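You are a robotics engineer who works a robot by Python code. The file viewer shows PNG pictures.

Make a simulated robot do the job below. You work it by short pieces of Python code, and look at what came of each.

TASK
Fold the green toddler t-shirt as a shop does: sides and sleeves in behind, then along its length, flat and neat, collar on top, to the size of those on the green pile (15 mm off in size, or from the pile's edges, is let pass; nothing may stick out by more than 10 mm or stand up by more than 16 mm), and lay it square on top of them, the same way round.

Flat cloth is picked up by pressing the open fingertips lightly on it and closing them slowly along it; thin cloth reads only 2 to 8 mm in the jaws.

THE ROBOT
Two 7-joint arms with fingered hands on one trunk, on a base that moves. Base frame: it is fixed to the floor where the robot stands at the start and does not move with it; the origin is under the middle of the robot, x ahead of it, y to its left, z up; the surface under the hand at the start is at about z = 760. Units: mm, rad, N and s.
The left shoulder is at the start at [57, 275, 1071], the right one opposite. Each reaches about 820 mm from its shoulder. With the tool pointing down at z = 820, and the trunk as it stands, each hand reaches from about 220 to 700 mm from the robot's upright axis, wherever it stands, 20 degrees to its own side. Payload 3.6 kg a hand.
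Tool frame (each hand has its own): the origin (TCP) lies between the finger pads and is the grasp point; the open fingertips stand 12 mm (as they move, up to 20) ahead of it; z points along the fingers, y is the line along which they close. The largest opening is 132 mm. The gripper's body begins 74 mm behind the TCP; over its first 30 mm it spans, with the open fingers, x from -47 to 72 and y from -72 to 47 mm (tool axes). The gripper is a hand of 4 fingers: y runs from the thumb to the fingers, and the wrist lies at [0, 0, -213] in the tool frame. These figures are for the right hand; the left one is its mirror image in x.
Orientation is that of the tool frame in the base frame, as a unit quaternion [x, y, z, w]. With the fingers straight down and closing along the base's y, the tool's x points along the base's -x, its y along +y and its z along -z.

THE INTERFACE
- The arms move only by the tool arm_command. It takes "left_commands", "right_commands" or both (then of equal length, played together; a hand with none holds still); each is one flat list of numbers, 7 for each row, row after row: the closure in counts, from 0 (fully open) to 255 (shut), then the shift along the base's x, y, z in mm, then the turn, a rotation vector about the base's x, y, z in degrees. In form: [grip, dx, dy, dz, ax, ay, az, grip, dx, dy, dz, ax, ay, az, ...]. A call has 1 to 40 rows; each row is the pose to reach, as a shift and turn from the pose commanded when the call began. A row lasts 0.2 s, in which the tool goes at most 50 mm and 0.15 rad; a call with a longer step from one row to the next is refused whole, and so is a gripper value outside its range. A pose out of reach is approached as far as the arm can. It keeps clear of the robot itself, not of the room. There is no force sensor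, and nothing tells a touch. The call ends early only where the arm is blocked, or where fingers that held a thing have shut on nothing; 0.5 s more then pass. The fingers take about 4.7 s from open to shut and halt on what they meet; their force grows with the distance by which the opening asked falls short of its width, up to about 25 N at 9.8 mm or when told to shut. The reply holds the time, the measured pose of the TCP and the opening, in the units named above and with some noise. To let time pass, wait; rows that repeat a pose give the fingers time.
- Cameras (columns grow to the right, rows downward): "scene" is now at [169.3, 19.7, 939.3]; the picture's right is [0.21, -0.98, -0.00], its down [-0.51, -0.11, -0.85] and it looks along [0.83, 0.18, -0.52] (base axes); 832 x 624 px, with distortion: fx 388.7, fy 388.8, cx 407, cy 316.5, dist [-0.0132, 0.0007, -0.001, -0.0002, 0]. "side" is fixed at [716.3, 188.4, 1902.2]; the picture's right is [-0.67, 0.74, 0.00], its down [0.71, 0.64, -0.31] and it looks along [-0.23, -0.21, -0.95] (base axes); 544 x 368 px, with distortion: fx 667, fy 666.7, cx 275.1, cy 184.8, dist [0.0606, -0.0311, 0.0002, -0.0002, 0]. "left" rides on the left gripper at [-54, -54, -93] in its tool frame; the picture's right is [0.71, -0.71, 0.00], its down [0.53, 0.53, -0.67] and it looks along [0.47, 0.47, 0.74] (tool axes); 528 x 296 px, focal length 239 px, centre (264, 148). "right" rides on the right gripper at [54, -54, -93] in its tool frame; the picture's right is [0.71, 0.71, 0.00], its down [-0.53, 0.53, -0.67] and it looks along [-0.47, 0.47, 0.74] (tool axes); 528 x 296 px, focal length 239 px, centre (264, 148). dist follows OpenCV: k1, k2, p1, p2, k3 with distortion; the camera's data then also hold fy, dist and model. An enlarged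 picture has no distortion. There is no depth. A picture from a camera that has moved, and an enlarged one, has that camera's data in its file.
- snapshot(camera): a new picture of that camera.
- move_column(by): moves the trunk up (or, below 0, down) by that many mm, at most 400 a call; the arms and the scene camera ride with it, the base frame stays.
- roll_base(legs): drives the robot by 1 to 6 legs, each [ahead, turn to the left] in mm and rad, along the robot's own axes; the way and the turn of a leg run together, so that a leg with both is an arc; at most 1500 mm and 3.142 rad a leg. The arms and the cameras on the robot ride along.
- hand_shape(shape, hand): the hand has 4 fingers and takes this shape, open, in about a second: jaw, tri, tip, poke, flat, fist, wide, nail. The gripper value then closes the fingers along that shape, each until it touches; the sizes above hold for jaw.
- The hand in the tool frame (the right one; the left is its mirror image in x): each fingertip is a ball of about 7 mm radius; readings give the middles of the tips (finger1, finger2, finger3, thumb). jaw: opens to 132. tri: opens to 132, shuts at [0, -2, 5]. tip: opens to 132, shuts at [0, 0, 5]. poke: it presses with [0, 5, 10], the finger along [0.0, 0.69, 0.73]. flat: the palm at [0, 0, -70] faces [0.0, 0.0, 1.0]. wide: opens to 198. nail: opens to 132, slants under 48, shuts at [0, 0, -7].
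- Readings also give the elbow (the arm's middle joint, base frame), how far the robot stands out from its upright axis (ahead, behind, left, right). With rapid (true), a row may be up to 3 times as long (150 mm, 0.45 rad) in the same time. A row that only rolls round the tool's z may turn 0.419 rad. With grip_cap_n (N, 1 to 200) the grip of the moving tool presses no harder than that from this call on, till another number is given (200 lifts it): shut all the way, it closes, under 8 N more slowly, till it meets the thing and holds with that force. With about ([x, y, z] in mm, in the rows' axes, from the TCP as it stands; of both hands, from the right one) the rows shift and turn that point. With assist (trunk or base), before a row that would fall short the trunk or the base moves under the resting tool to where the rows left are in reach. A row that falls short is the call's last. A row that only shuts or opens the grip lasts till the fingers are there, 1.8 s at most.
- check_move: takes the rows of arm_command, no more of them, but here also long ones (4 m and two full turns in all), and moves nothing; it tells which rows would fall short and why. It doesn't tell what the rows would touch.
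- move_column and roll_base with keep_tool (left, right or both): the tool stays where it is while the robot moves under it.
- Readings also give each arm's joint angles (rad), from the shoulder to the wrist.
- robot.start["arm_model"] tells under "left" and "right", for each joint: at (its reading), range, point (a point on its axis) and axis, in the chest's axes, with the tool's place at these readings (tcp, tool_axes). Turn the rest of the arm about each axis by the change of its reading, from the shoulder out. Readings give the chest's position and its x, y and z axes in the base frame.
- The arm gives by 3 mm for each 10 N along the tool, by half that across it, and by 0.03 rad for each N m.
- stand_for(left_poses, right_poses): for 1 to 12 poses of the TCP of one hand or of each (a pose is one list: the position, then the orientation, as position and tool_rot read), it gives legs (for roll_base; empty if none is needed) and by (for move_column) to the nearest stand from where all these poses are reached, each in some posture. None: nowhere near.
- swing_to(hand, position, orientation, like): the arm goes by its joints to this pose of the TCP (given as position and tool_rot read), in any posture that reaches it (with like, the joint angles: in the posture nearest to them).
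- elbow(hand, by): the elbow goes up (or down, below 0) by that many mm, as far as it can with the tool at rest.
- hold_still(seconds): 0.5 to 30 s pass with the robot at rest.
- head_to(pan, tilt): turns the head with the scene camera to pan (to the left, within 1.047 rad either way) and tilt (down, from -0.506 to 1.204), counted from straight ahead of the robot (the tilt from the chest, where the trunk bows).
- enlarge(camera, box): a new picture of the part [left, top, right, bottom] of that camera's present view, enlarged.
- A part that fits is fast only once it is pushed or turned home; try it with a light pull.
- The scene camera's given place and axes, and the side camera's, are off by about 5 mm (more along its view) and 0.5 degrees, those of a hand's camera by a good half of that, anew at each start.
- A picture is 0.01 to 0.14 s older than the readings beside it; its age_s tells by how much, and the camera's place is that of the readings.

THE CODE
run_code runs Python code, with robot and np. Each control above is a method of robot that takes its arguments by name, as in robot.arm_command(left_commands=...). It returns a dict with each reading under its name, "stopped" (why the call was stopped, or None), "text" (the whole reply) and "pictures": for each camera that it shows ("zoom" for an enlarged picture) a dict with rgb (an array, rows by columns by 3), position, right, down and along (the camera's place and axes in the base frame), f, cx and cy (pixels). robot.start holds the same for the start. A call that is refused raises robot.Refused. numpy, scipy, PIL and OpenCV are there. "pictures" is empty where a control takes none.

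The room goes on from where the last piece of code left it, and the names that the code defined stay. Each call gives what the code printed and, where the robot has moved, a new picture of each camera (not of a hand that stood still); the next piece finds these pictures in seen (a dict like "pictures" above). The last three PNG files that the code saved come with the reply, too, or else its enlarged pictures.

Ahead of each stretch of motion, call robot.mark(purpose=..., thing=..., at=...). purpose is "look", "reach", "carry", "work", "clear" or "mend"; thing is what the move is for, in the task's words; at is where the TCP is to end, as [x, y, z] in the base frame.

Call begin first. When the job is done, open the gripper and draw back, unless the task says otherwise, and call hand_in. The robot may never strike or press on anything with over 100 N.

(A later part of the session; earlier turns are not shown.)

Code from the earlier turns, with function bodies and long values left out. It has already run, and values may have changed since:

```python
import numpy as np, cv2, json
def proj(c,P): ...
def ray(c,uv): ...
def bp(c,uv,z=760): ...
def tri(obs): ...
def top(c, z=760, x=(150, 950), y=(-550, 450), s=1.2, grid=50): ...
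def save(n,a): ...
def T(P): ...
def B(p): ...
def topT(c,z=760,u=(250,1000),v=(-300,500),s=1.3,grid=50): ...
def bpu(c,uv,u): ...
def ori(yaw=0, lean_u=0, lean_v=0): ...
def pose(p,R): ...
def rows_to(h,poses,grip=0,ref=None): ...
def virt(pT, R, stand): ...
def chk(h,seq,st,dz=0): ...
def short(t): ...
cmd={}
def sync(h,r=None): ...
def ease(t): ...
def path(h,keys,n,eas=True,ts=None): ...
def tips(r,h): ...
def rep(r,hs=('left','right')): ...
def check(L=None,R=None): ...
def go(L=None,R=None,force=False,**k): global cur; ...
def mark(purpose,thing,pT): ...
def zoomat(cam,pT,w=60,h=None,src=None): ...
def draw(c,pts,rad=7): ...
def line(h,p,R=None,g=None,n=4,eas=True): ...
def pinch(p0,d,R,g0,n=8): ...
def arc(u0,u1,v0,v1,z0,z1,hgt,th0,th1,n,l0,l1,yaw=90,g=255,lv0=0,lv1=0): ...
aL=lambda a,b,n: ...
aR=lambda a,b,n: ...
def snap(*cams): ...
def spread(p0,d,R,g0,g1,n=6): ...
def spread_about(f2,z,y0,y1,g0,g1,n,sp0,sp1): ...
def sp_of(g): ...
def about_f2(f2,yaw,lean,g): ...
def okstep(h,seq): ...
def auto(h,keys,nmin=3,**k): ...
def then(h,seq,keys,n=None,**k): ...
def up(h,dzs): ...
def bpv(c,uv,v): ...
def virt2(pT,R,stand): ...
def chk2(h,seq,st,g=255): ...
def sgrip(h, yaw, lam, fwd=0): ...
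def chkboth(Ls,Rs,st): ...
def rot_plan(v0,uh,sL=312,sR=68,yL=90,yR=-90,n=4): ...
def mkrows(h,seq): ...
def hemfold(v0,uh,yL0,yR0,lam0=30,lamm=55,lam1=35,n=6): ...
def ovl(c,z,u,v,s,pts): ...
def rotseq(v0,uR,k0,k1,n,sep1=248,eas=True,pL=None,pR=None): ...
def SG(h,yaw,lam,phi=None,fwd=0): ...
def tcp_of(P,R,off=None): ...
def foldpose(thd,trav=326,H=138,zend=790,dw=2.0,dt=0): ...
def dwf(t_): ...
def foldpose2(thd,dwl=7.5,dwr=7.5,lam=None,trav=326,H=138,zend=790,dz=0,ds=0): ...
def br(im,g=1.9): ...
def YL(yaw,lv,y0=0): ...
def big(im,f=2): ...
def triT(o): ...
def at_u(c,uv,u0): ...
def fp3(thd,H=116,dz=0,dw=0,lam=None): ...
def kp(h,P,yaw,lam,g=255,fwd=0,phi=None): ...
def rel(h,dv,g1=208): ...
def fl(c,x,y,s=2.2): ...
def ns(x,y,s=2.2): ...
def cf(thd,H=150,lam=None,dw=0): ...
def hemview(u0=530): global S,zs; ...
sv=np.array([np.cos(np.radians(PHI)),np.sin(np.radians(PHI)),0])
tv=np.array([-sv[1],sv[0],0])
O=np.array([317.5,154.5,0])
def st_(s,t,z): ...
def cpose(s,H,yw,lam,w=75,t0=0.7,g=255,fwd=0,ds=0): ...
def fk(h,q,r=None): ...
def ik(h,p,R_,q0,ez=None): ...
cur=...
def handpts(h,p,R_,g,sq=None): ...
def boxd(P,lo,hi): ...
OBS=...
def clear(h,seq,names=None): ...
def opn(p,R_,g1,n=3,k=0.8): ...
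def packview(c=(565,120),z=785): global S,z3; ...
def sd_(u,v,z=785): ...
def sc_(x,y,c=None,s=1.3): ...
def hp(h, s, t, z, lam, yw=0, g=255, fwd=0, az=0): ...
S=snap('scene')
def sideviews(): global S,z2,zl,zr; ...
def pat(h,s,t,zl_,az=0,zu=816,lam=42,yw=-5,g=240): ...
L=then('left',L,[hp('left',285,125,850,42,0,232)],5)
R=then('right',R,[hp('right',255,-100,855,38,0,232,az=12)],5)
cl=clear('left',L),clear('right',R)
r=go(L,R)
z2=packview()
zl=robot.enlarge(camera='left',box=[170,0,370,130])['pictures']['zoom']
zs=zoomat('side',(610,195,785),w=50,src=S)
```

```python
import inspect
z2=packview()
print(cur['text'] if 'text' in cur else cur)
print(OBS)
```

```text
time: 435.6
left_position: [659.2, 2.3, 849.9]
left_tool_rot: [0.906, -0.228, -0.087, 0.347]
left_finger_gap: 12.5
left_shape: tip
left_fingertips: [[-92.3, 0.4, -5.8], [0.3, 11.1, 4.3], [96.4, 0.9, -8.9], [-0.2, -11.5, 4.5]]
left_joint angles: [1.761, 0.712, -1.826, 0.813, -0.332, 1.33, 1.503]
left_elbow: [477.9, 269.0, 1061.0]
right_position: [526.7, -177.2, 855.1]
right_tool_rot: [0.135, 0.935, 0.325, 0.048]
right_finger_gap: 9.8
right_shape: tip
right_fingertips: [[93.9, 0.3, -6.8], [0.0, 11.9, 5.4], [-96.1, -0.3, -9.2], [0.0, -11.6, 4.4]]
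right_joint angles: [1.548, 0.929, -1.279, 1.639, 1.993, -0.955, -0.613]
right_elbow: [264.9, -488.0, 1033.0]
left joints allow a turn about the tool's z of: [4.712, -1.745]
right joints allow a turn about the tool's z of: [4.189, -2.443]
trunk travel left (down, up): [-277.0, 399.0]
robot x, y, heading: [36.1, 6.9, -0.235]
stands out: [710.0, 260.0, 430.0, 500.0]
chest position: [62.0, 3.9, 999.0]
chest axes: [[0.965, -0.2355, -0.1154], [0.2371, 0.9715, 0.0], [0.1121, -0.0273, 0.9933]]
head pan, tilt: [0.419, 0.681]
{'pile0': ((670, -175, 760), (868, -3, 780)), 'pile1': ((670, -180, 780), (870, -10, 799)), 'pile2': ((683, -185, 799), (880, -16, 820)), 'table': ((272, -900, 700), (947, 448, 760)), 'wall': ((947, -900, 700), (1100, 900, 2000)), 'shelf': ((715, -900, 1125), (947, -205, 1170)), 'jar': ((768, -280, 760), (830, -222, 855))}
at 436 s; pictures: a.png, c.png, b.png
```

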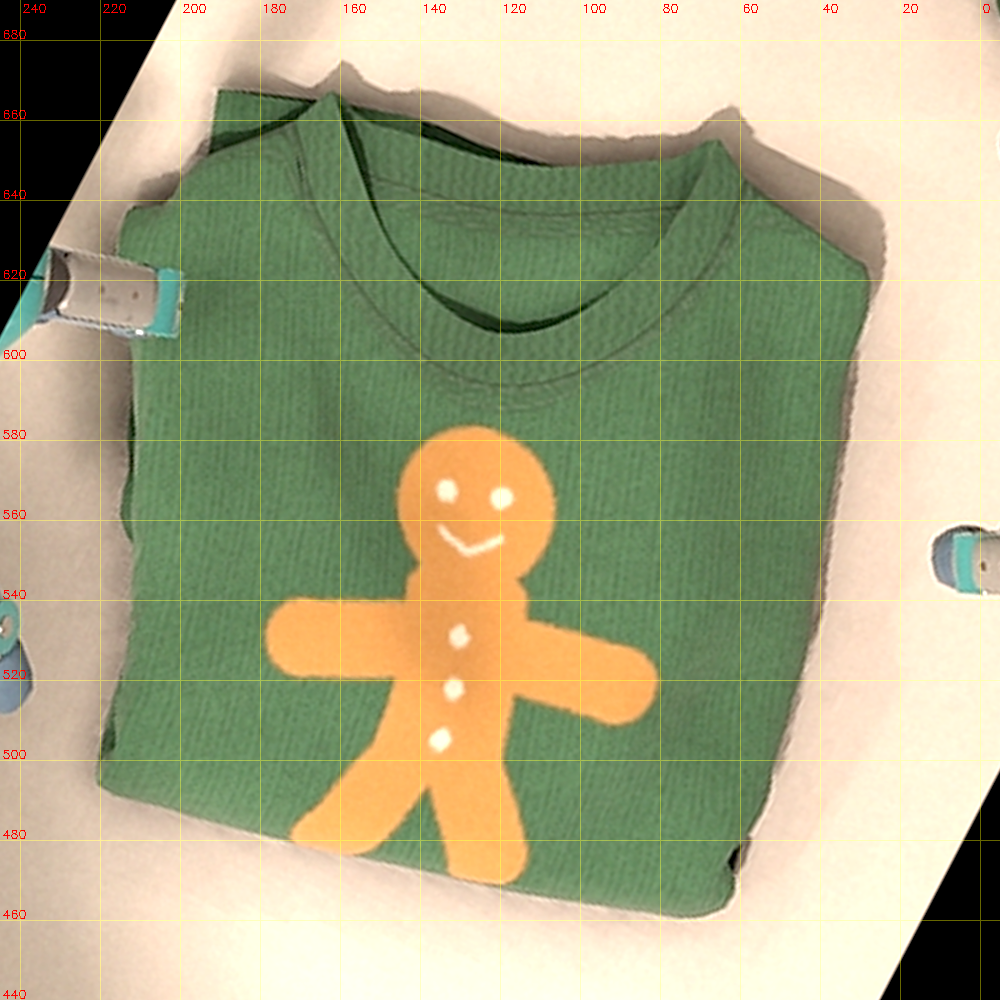

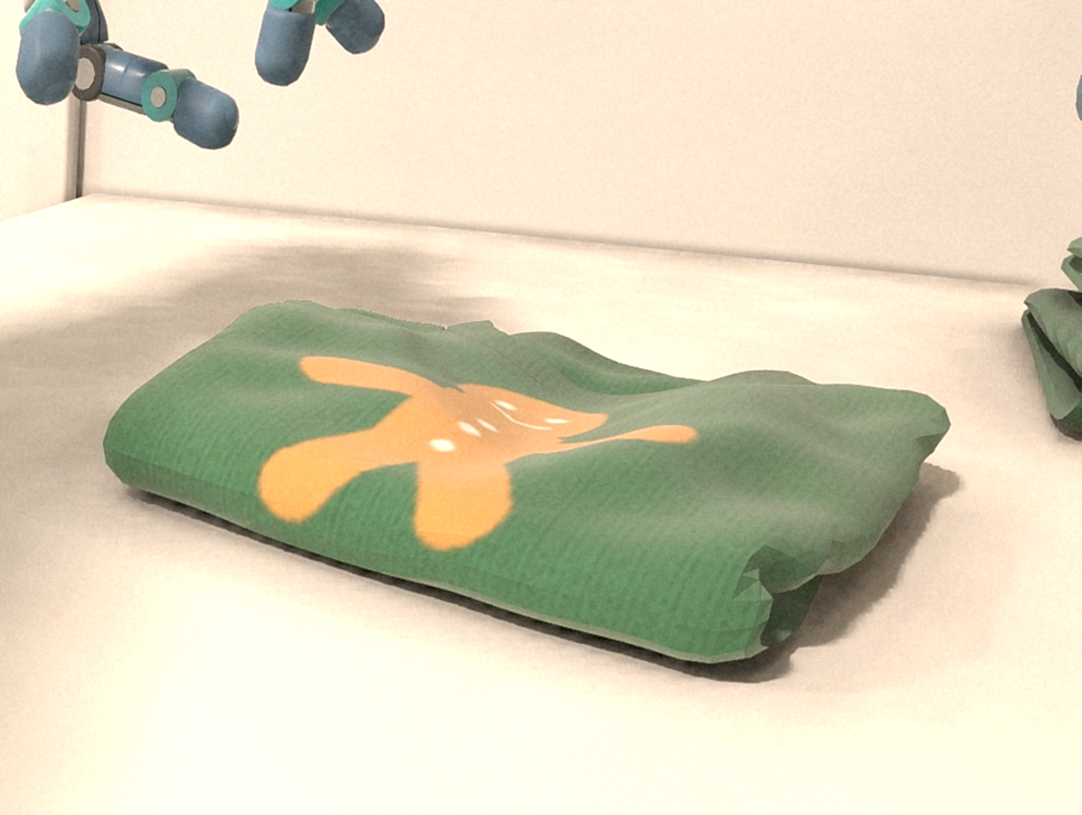

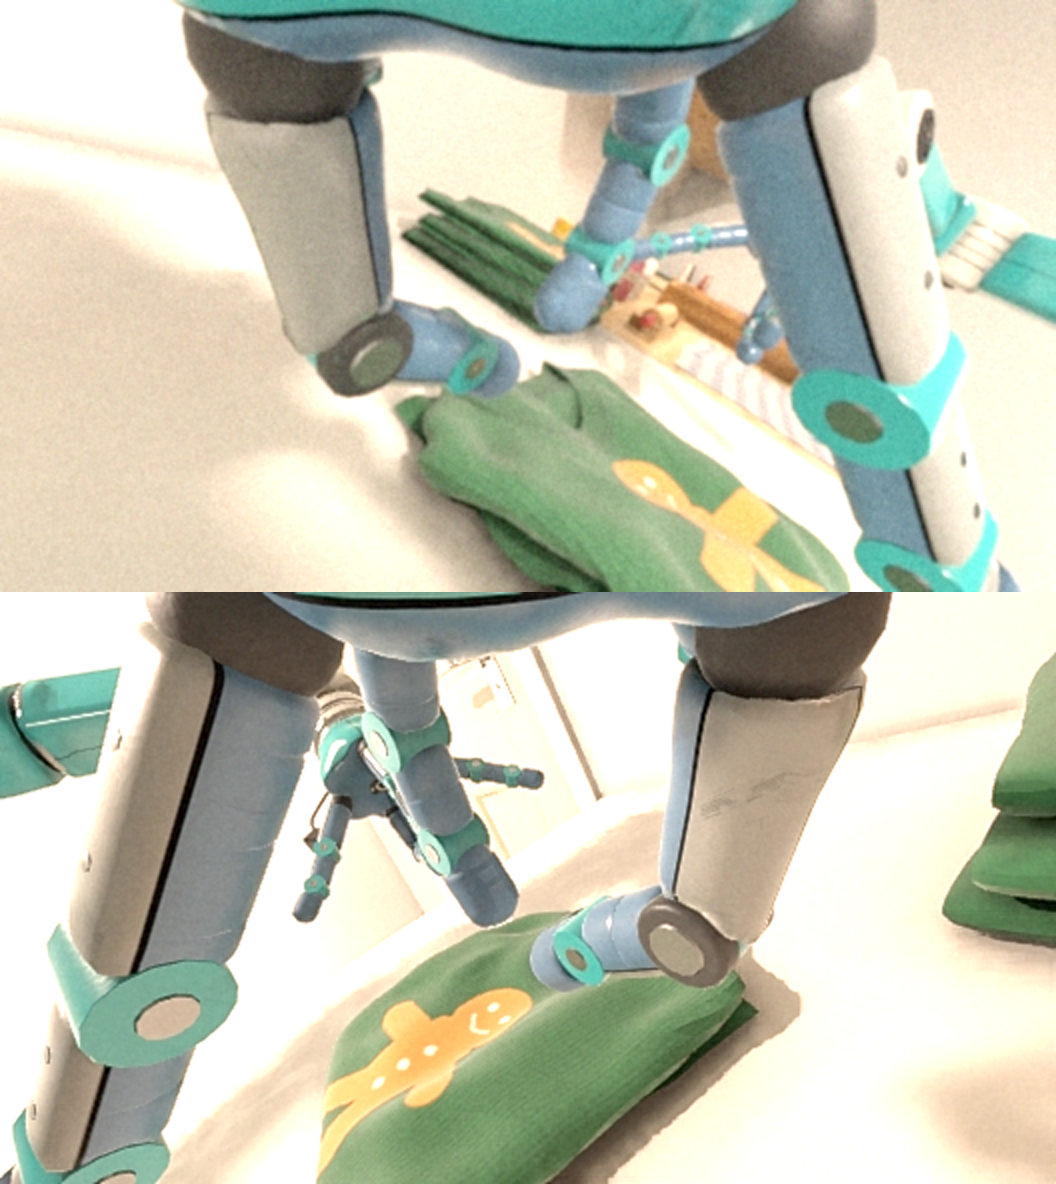

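```python
S=snap('scene','side','left','right')
zl=zoomat('left',(610,205,778),w=70,src=S)
save('a.png',big(br(np.ascontiguousarray(zl['rgb'][::-1,::-1]),2.0),2))
z3=zoomat('side',(625,195,780),w=48,src=S)
save('b.png',br(topT(z3,780,u=(560,690),v=(140,250),s=7,grid=10),1.7))
zs=zoomat('scene',(600,200,785),w=80,src=S)
save('c.png',big(br(zs['rgb'],1.7),1.2))
print(T(S['left']['position']),T(S['scene']['position']),T(S['side']['position']))
```

```text
[578.62 337.88 883.8 ] [187.17  76.   876.9 ] [ 607.19  424.15 1902.2 ]
at 436 s; pictures: a.png, b.png, c.png
```

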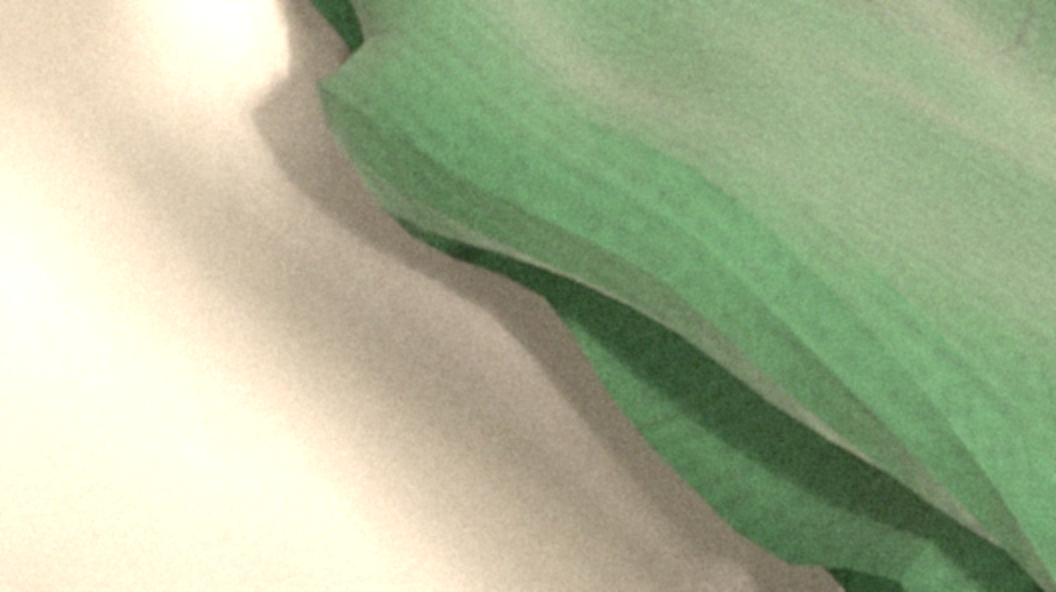

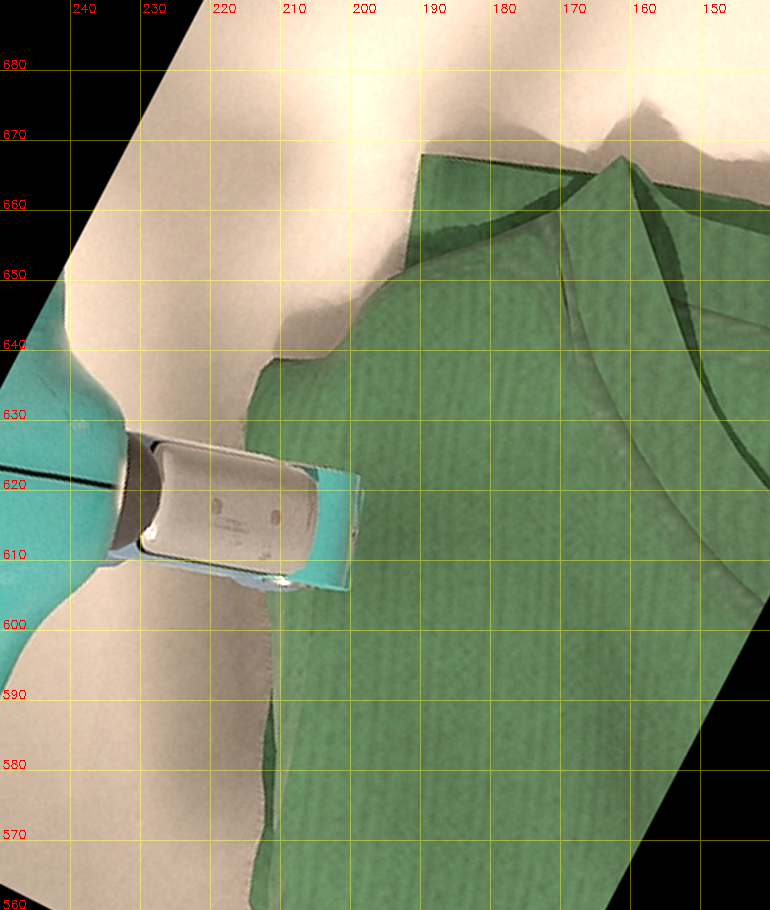

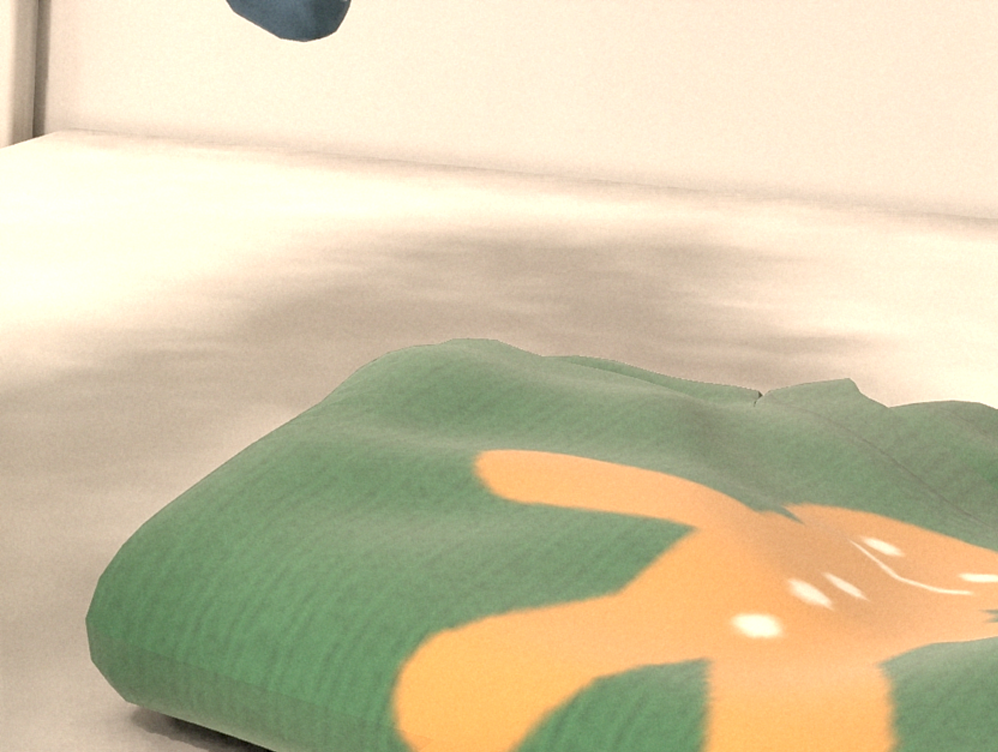

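```python
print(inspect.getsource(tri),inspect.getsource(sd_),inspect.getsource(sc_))
H_,W_=zl['rgb'].shape[:2]
def zl_px(x,y): return (W_-1-x/2,H_-1-y/2)
def pk(P): P=np.asarray(P,float); return np.array([(P-O)@sv,(P-O)@tv,P[2]])
a=proj(z3,B([638.5,212.5,780]))
P,e=triT([(z3,a),(zl,zl_px(320,88))]);print(P,e,pk(P))
a=proj(z3,B([639,203.5,780]))
P,e=triT([(z3,a),(zl,zl_px(362,42))]);print(P,e,pk(P))
for xy in [(320,88),(328,125),(350,160),(380,205),(440,252),(545,297),(600,385),(700,500),(790,565),(500,255),(600,295),(700,350),(850,450)]:
    print(xy,[tuple(pk(T(bp(zl,zl_px(*xy),z))).round(0)) for z in (762,770,778,786)])
```

```text
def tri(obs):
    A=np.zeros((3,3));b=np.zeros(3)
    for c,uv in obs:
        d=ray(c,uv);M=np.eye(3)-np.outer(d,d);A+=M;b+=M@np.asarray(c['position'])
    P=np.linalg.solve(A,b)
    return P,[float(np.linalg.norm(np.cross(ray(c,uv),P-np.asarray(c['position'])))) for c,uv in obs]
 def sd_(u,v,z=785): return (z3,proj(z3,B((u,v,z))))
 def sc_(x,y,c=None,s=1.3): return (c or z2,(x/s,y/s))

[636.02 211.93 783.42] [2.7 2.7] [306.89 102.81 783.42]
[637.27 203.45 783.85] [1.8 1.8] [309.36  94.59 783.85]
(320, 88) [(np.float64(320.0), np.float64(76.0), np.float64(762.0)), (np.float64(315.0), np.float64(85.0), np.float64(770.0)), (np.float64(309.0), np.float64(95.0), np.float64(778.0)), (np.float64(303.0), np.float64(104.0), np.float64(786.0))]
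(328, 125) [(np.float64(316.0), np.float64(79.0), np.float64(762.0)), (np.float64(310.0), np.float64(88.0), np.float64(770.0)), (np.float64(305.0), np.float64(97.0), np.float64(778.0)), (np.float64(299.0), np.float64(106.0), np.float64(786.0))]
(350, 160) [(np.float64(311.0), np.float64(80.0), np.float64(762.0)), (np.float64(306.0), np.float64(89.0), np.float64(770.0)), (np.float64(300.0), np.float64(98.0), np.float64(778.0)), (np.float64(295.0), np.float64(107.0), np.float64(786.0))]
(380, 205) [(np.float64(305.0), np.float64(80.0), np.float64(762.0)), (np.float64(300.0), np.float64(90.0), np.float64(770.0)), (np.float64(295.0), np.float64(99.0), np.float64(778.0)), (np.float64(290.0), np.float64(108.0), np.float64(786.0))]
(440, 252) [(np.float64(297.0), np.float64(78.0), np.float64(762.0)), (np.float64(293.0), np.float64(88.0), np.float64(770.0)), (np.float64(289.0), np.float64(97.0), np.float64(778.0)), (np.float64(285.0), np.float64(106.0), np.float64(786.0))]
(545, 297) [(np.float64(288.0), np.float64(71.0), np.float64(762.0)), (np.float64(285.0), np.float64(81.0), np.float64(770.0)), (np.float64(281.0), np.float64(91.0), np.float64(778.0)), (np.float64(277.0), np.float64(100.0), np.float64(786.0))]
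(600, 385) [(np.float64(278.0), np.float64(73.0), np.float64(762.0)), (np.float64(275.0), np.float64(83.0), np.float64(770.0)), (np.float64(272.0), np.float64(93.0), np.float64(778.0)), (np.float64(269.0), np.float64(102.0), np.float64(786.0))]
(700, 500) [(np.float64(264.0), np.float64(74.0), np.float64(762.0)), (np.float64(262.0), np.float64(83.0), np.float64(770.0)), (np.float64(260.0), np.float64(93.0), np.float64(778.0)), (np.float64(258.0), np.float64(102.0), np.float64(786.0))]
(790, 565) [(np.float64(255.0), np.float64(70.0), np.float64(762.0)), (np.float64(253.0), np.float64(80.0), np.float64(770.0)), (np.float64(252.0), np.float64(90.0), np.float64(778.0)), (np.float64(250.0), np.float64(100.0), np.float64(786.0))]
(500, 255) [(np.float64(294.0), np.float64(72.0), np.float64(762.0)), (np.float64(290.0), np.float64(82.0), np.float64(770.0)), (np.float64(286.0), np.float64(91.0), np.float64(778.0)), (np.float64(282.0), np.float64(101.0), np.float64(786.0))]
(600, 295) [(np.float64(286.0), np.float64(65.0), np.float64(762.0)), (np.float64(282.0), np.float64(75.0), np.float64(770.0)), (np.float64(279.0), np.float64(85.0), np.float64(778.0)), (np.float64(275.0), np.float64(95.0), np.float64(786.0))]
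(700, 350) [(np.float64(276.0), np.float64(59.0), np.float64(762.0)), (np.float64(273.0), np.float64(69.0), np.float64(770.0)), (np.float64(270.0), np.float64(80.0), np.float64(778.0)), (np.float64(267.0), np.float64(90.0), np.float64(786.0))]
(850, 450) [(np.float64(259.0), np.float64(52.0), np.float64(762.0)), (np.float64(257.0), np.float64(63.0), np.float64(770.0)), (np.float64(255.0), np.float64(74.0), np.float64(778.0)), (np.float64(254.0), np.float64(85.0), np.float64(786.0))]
at 436 s; pictures: none, as the robot has not moved
```

```python
def thp(h,s,t,z,lam,g,az=0,yw=0,fwd=0):
    p,R_,_=hp(h,s,t,z,lam,yw,g,fwd,az)
    return (p-T(R_.apply([0,-(sp_of(g)-2)/2,5])),R_,g)
def pkt(h,P): return pk(np.asarray(P)+[0,7.5 if h=='left' else 2,0]).round(1)
az=-10;lam=38
L=auto('left',[thp('left',299,108,803,lam,205,az)],nmin=5)
L+=[thp('left',299,t,z,lam,g,az) for t,z,g in [(108,794,205),(107,786,205),(105,780,207),(102,776,211),(98,773,218),(94,771,226),(91,770,232),(89,770,236),(89,770,236),(89,770,236)]]
print(okstep('left',L),clear('left',L),check(L))
for p,R_,g in L[-1:]:
    for q in ([0,-(sp_of(g)-2)/2,5],[0,(sp_of(g)-2)/2,5],[95,0,-8],[-95,0,-8]): print(pkt('left',p+T(R_.apply(q))))
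```

```text
True {'table': (2.2, 14)} every row is in reach
[299.  89. 770.]
[296.1  72.6 783. ]
[392.5  72.2 786.8]
[205.4 105.2 786.8]
at 436 s; pictures: scene, side
```

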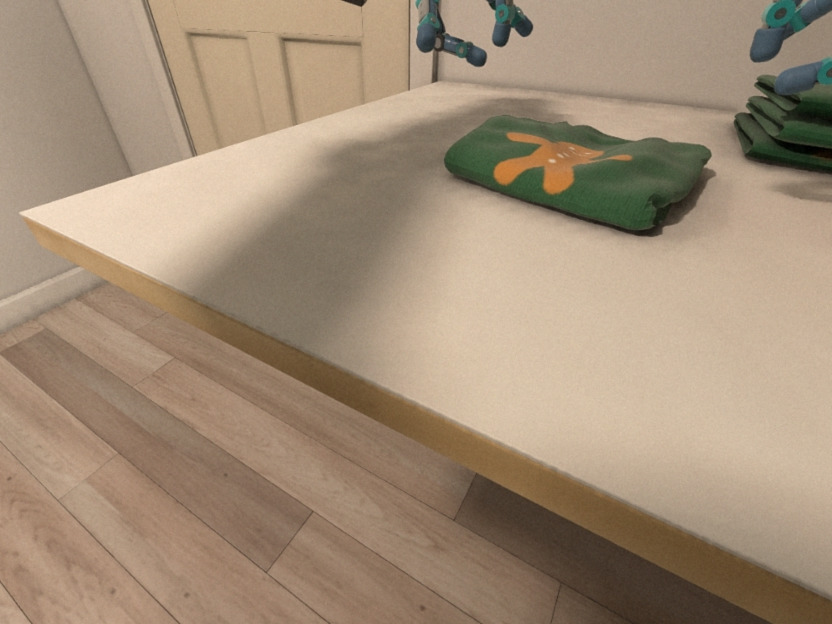

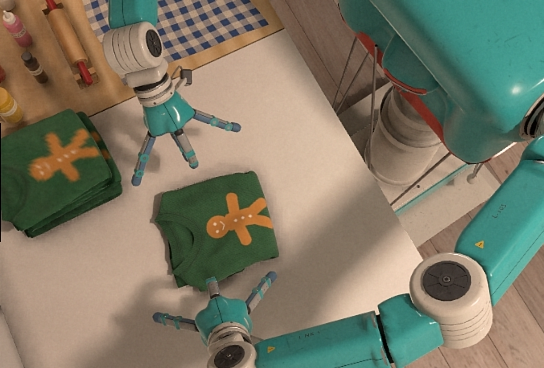

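```python
L=auto('left',[thp('left',300,105,803,lam,205,az)],nmin=5)
L+=[thp('left',300,t,z,lam,g,az) for t,z,g in [(105,794,205),(104.5,786,205),(103,780,207),(101,775,211),(97,772,218),(93,770.5,226),(90,770,232),(89,770,235),(89,770,235)]]
mark('work','green t-shirt, left shoulder',L[-1][0])
r=go(L)
S=snap('scene','side','left')
zl=zoomat('left',(615,200,778),w=110,src=S)
save('a.png',big(br(np.ascontiguousarray(zl['rgb'][::-1,::-1]),2.3),2))
z3=zoomat('side',(565,120,785),w=112,src=S)
save('b.png',br(topT(z3,785,u=(440,690),v=(-5,245),s=4,grid=20),1.7))
zs=zoomat('scene',(600,200,785),w=80,src=S)
save('c.png',big(br(zs['rgb'],1.7),1.2))
```

```text
stopped: None t 439.2
left tcp [625.88 186.27 781.3 ] err [ 0.38 -0.31  0.69] rot err 0.004 gap 11.3 
   f2 [623.88 180.89 784.03] th [626.6  189.04 774.09] tool [-0.2, 6.2, 1.4] [-0.2, -6.7, 3.9] 
   q [1.644, 0.304, -1.946, 0.218, -0.272, 1.574, 1.271] elbow [377.99 310.63 984.9 ]
at 439 s; pictures: scene, left, side, a.png, b.png, c.png
```

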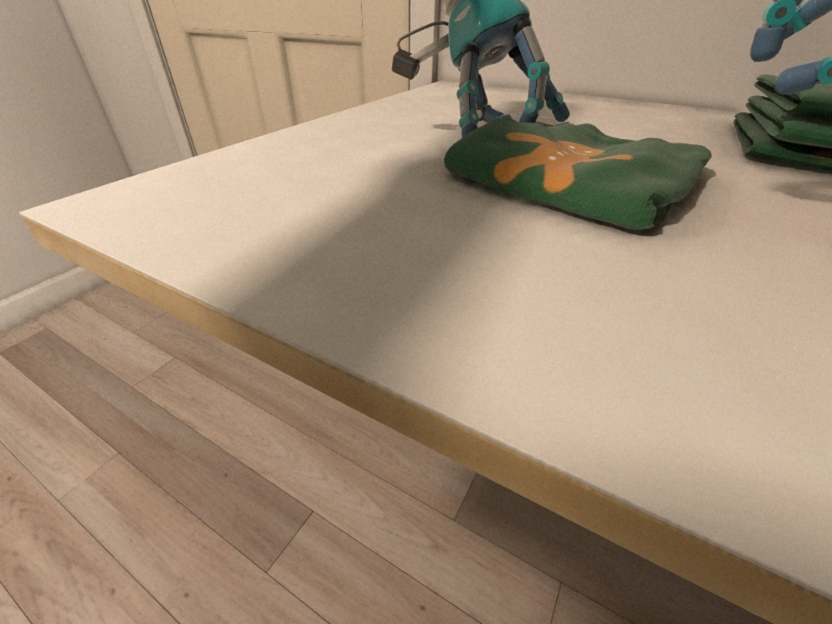

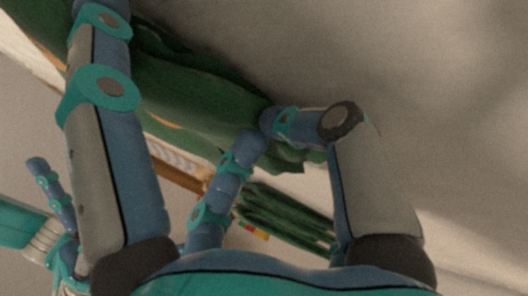

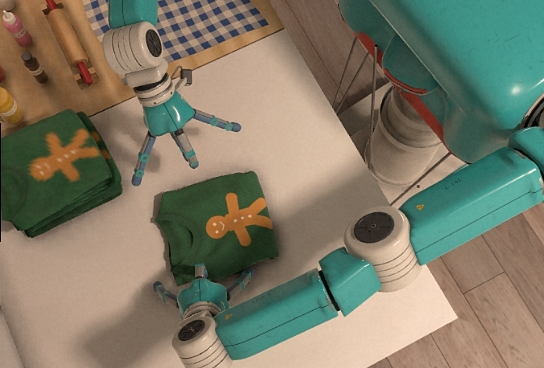

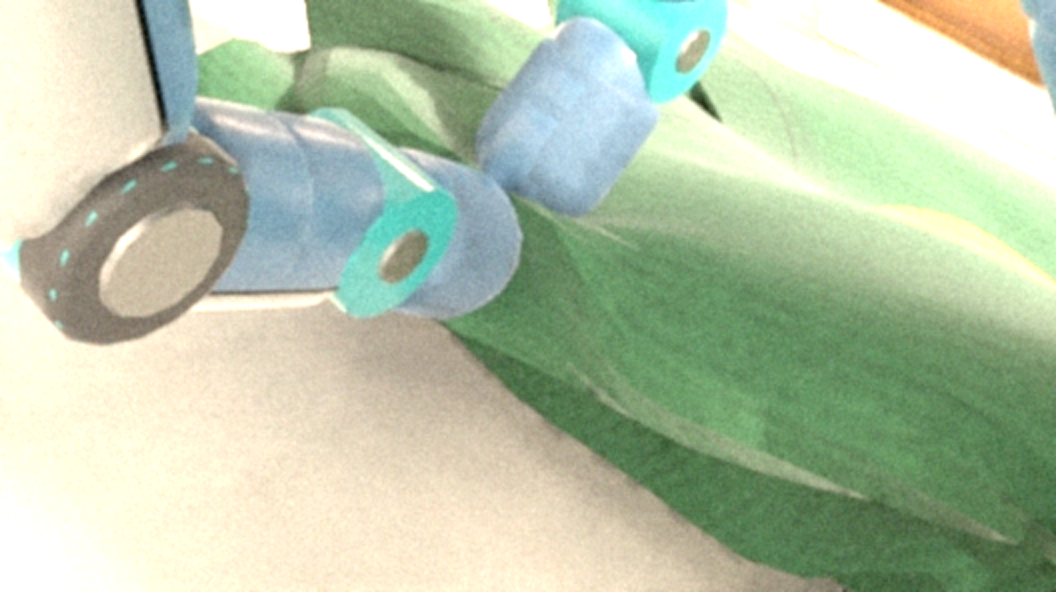

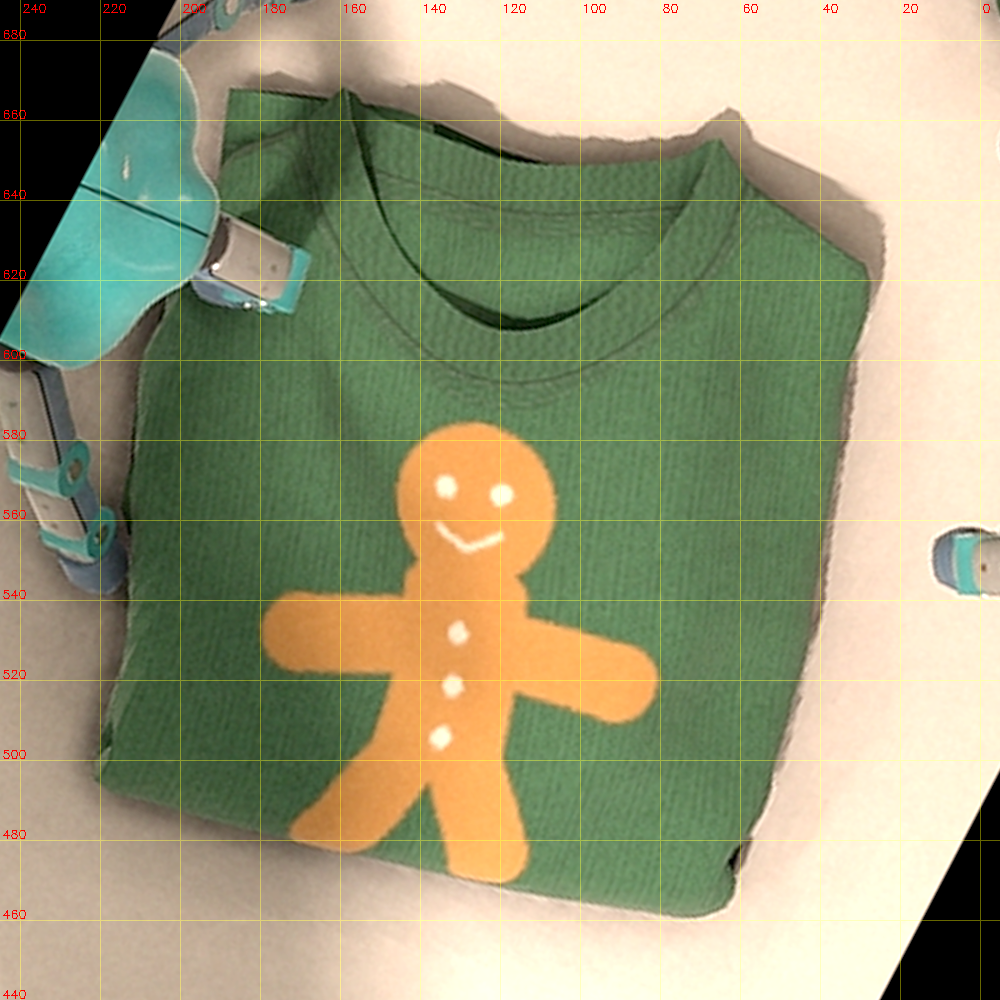

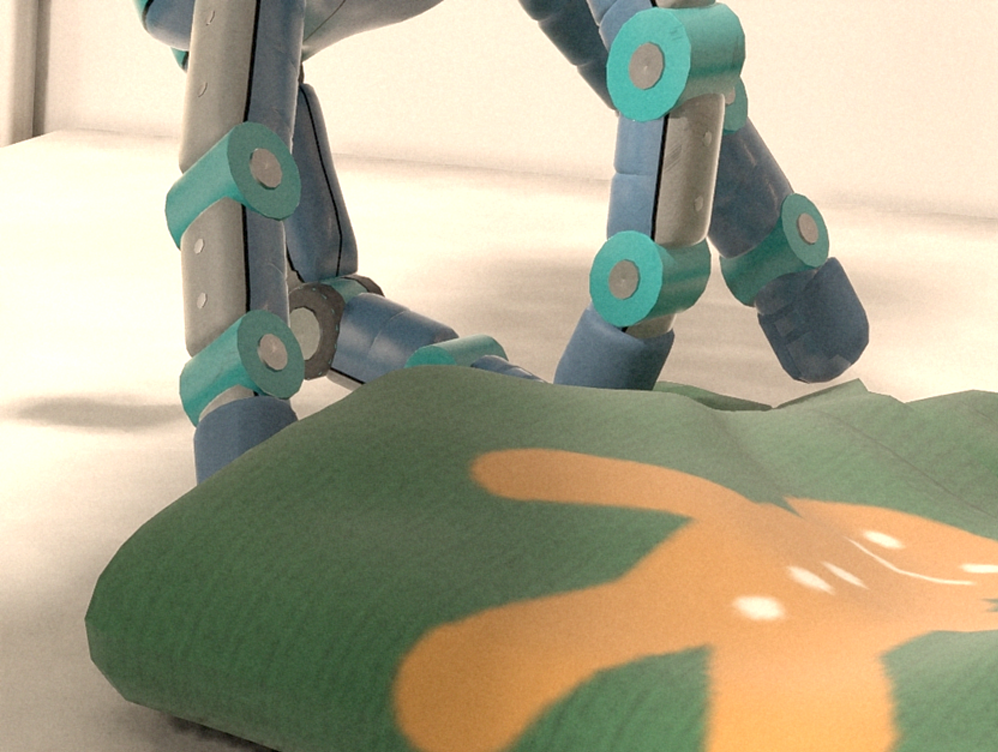

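```python
L=[thp('left',300,t,z,lam,g,az) for t,z,g in [(89,772,224),(93,772,214),(100,773,210),(110,777,210)]]
L=then('left',L,[thp('left',298,124,800,lam,210,az),thp('left',290,135,840,40,210,-4)],n=4)
mark('clear','green t-shirt, left shoulder',L[-1][0])
r=go(L)
def lview(c=(610,205,778),w=110):
    global S,zl,z3,zs
    S=snap('scene','side','left')
    zl=zoomat('left',c,w=w,src=S)
    save('a.png',big(br(np.ascontiguousarray(zl['rgb'][::-1,::-1]),2.3),2))
    z3=zoomat('side',(565,120,785),w=112,src=S)
    save('b.png',br(topT(z3,785,u=(440,690),v=(-5,245),s=4,grid=20),1.7))
    zs=zoomat('scene',(545,120,785),w=170,src=S)
    save('c.png',big(br(zs['rgb'],1.7),1.3))
lview()
```

```text
stopped: None t 441.3
left tcp [623.27 228.68 854.8 ] err [ 1.46 -0.24 -0.15] rot err 0.003 gap 22.6 
   f2 [619.91 213.26 862.77] th [624.94 239.11 840.01] tool [0.0, 17.2, 4.1] [-0.6, -17.6, 4.5] 
   q [1.738, 0.627, -1.745, 0.642, -0.426, 1.47, 1.466] elbow [ 364.38  393.95 1048.9 ]
at 441 s; pictures: scene, left, side, a.png, b.png, c.png
```

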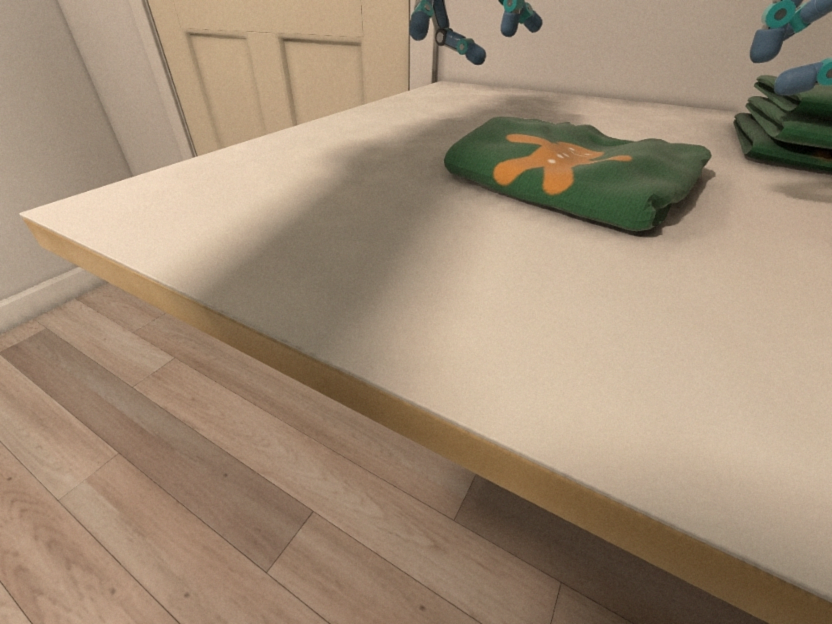

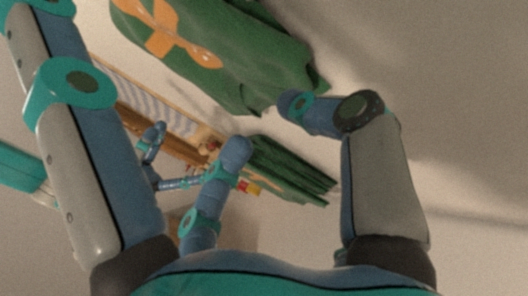

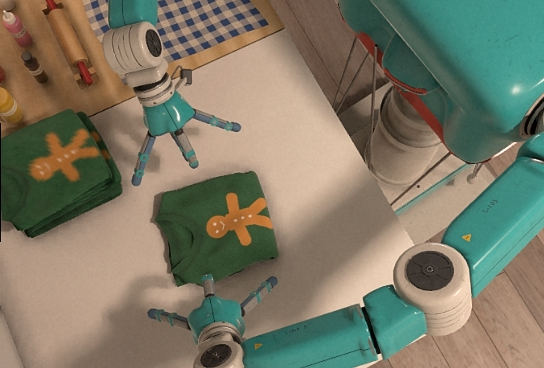

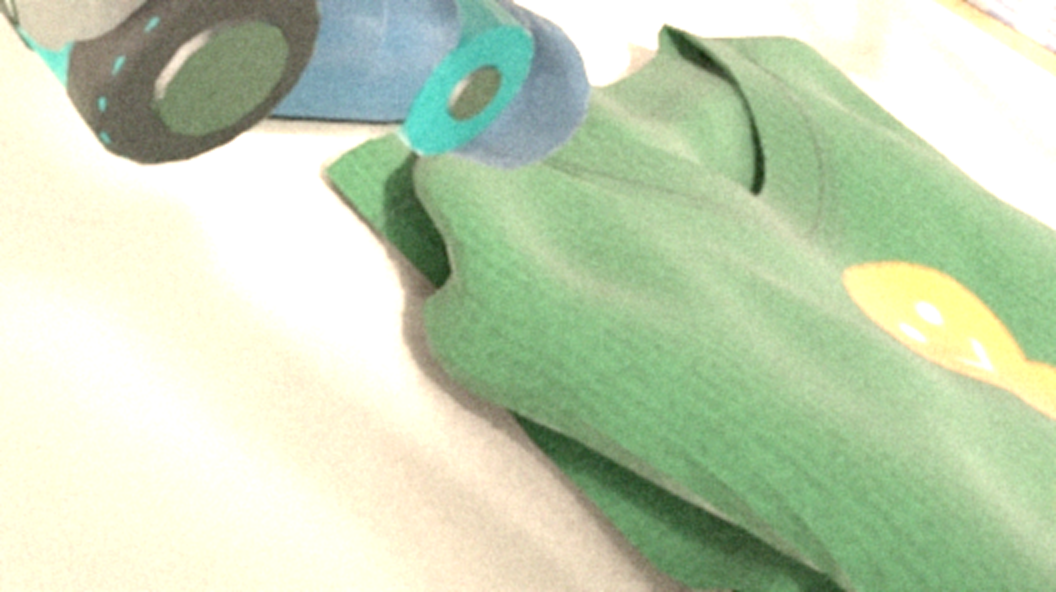

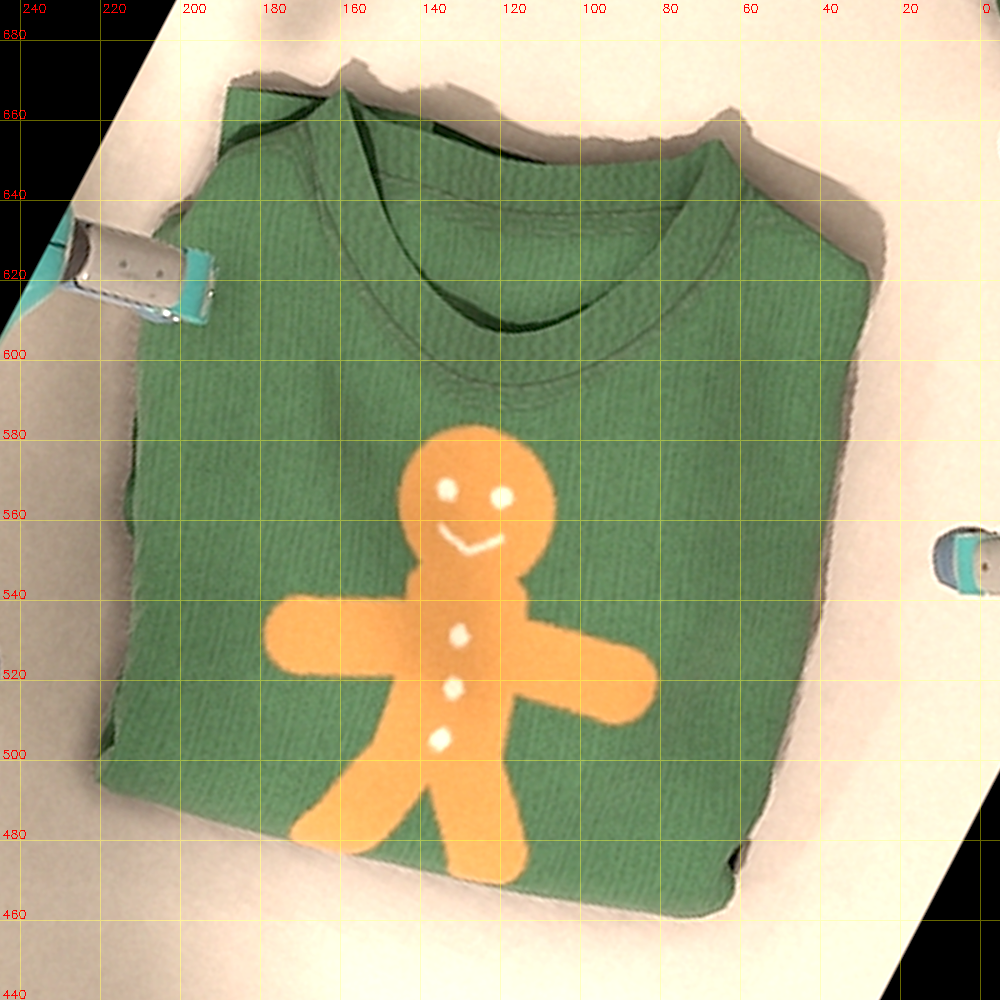

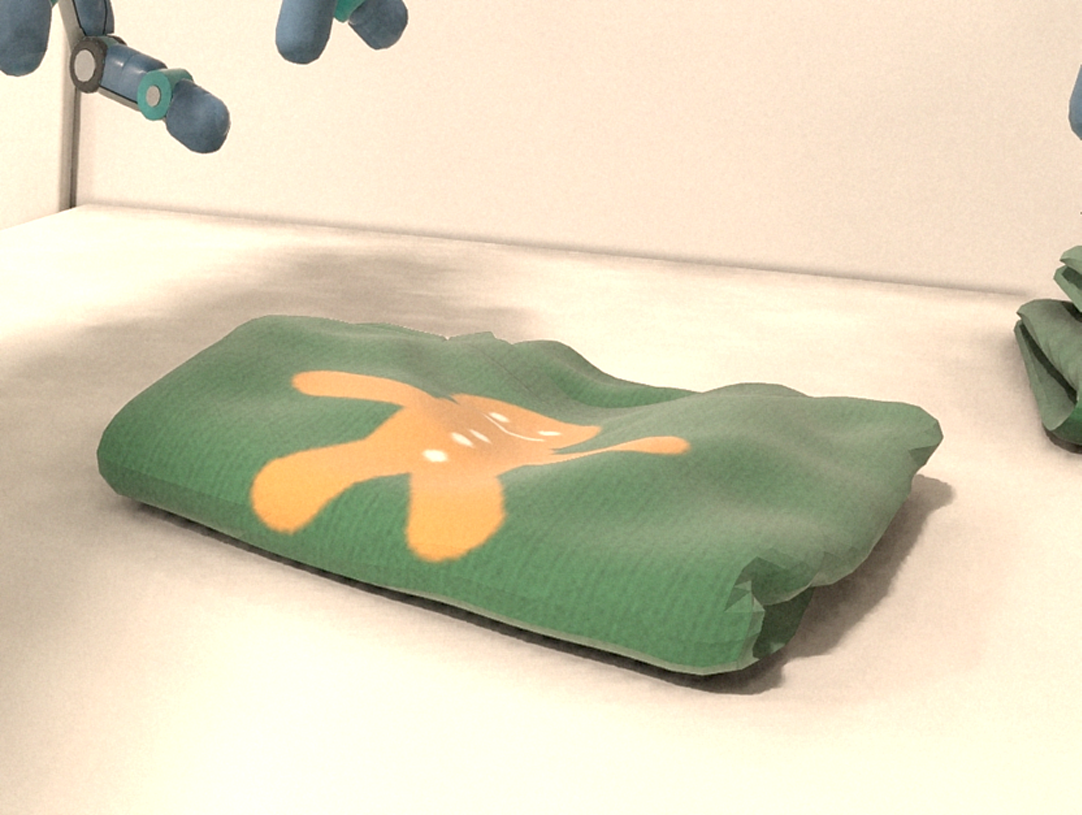

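```python
S=snap('scene','side','left','right')
zp=robot.enlarge(camera='side',box=[0,90,170,260])['pictures']['zoom']
save('a.png',br(topT(zp,815,u=(650,900),v=(-220,30),s=4,grid=20),1.9))
zr=zoomat('right',(760,-80,790),w=120,src=S)
save('b.png',np.vstack([big(br(np.ascontiguousarray(S['right']['rgb'][::-1,::-1]),1.8),2),big(br(np.ascontiguousarray(zr['rgb'][::-1,::-1]),2.0),2)]))
zl=zoomat('left',(770,-40,790),w=60,src=S)
save('c.png',big(br(np.ascontiguousarray(zl['rgb'][::-1,::-1]),2.3),2))
print(cmd)
```

```text
{'left': (array([621.81, 228.92, 854.95]), Rotation.from_matrix(array([[ 0.84, -0.41, -0.35],
                            [-0.54, -0.65, -0.54],
                            [ 0.  ,  0.64, -0.77]])), np.float64(210.0)), 'right': (array([555.39,  16.74, 855.  ]), Rotation.from_matrix(array([[-0.96,  0.22,  0.17],
                            [ 0.28,  0.76,  0.59],
                            [ 0.  ,  0.62, -0.79]])), np.float64(232.0))}
at 441 s; pictures: a.png, b.png, c.png
```

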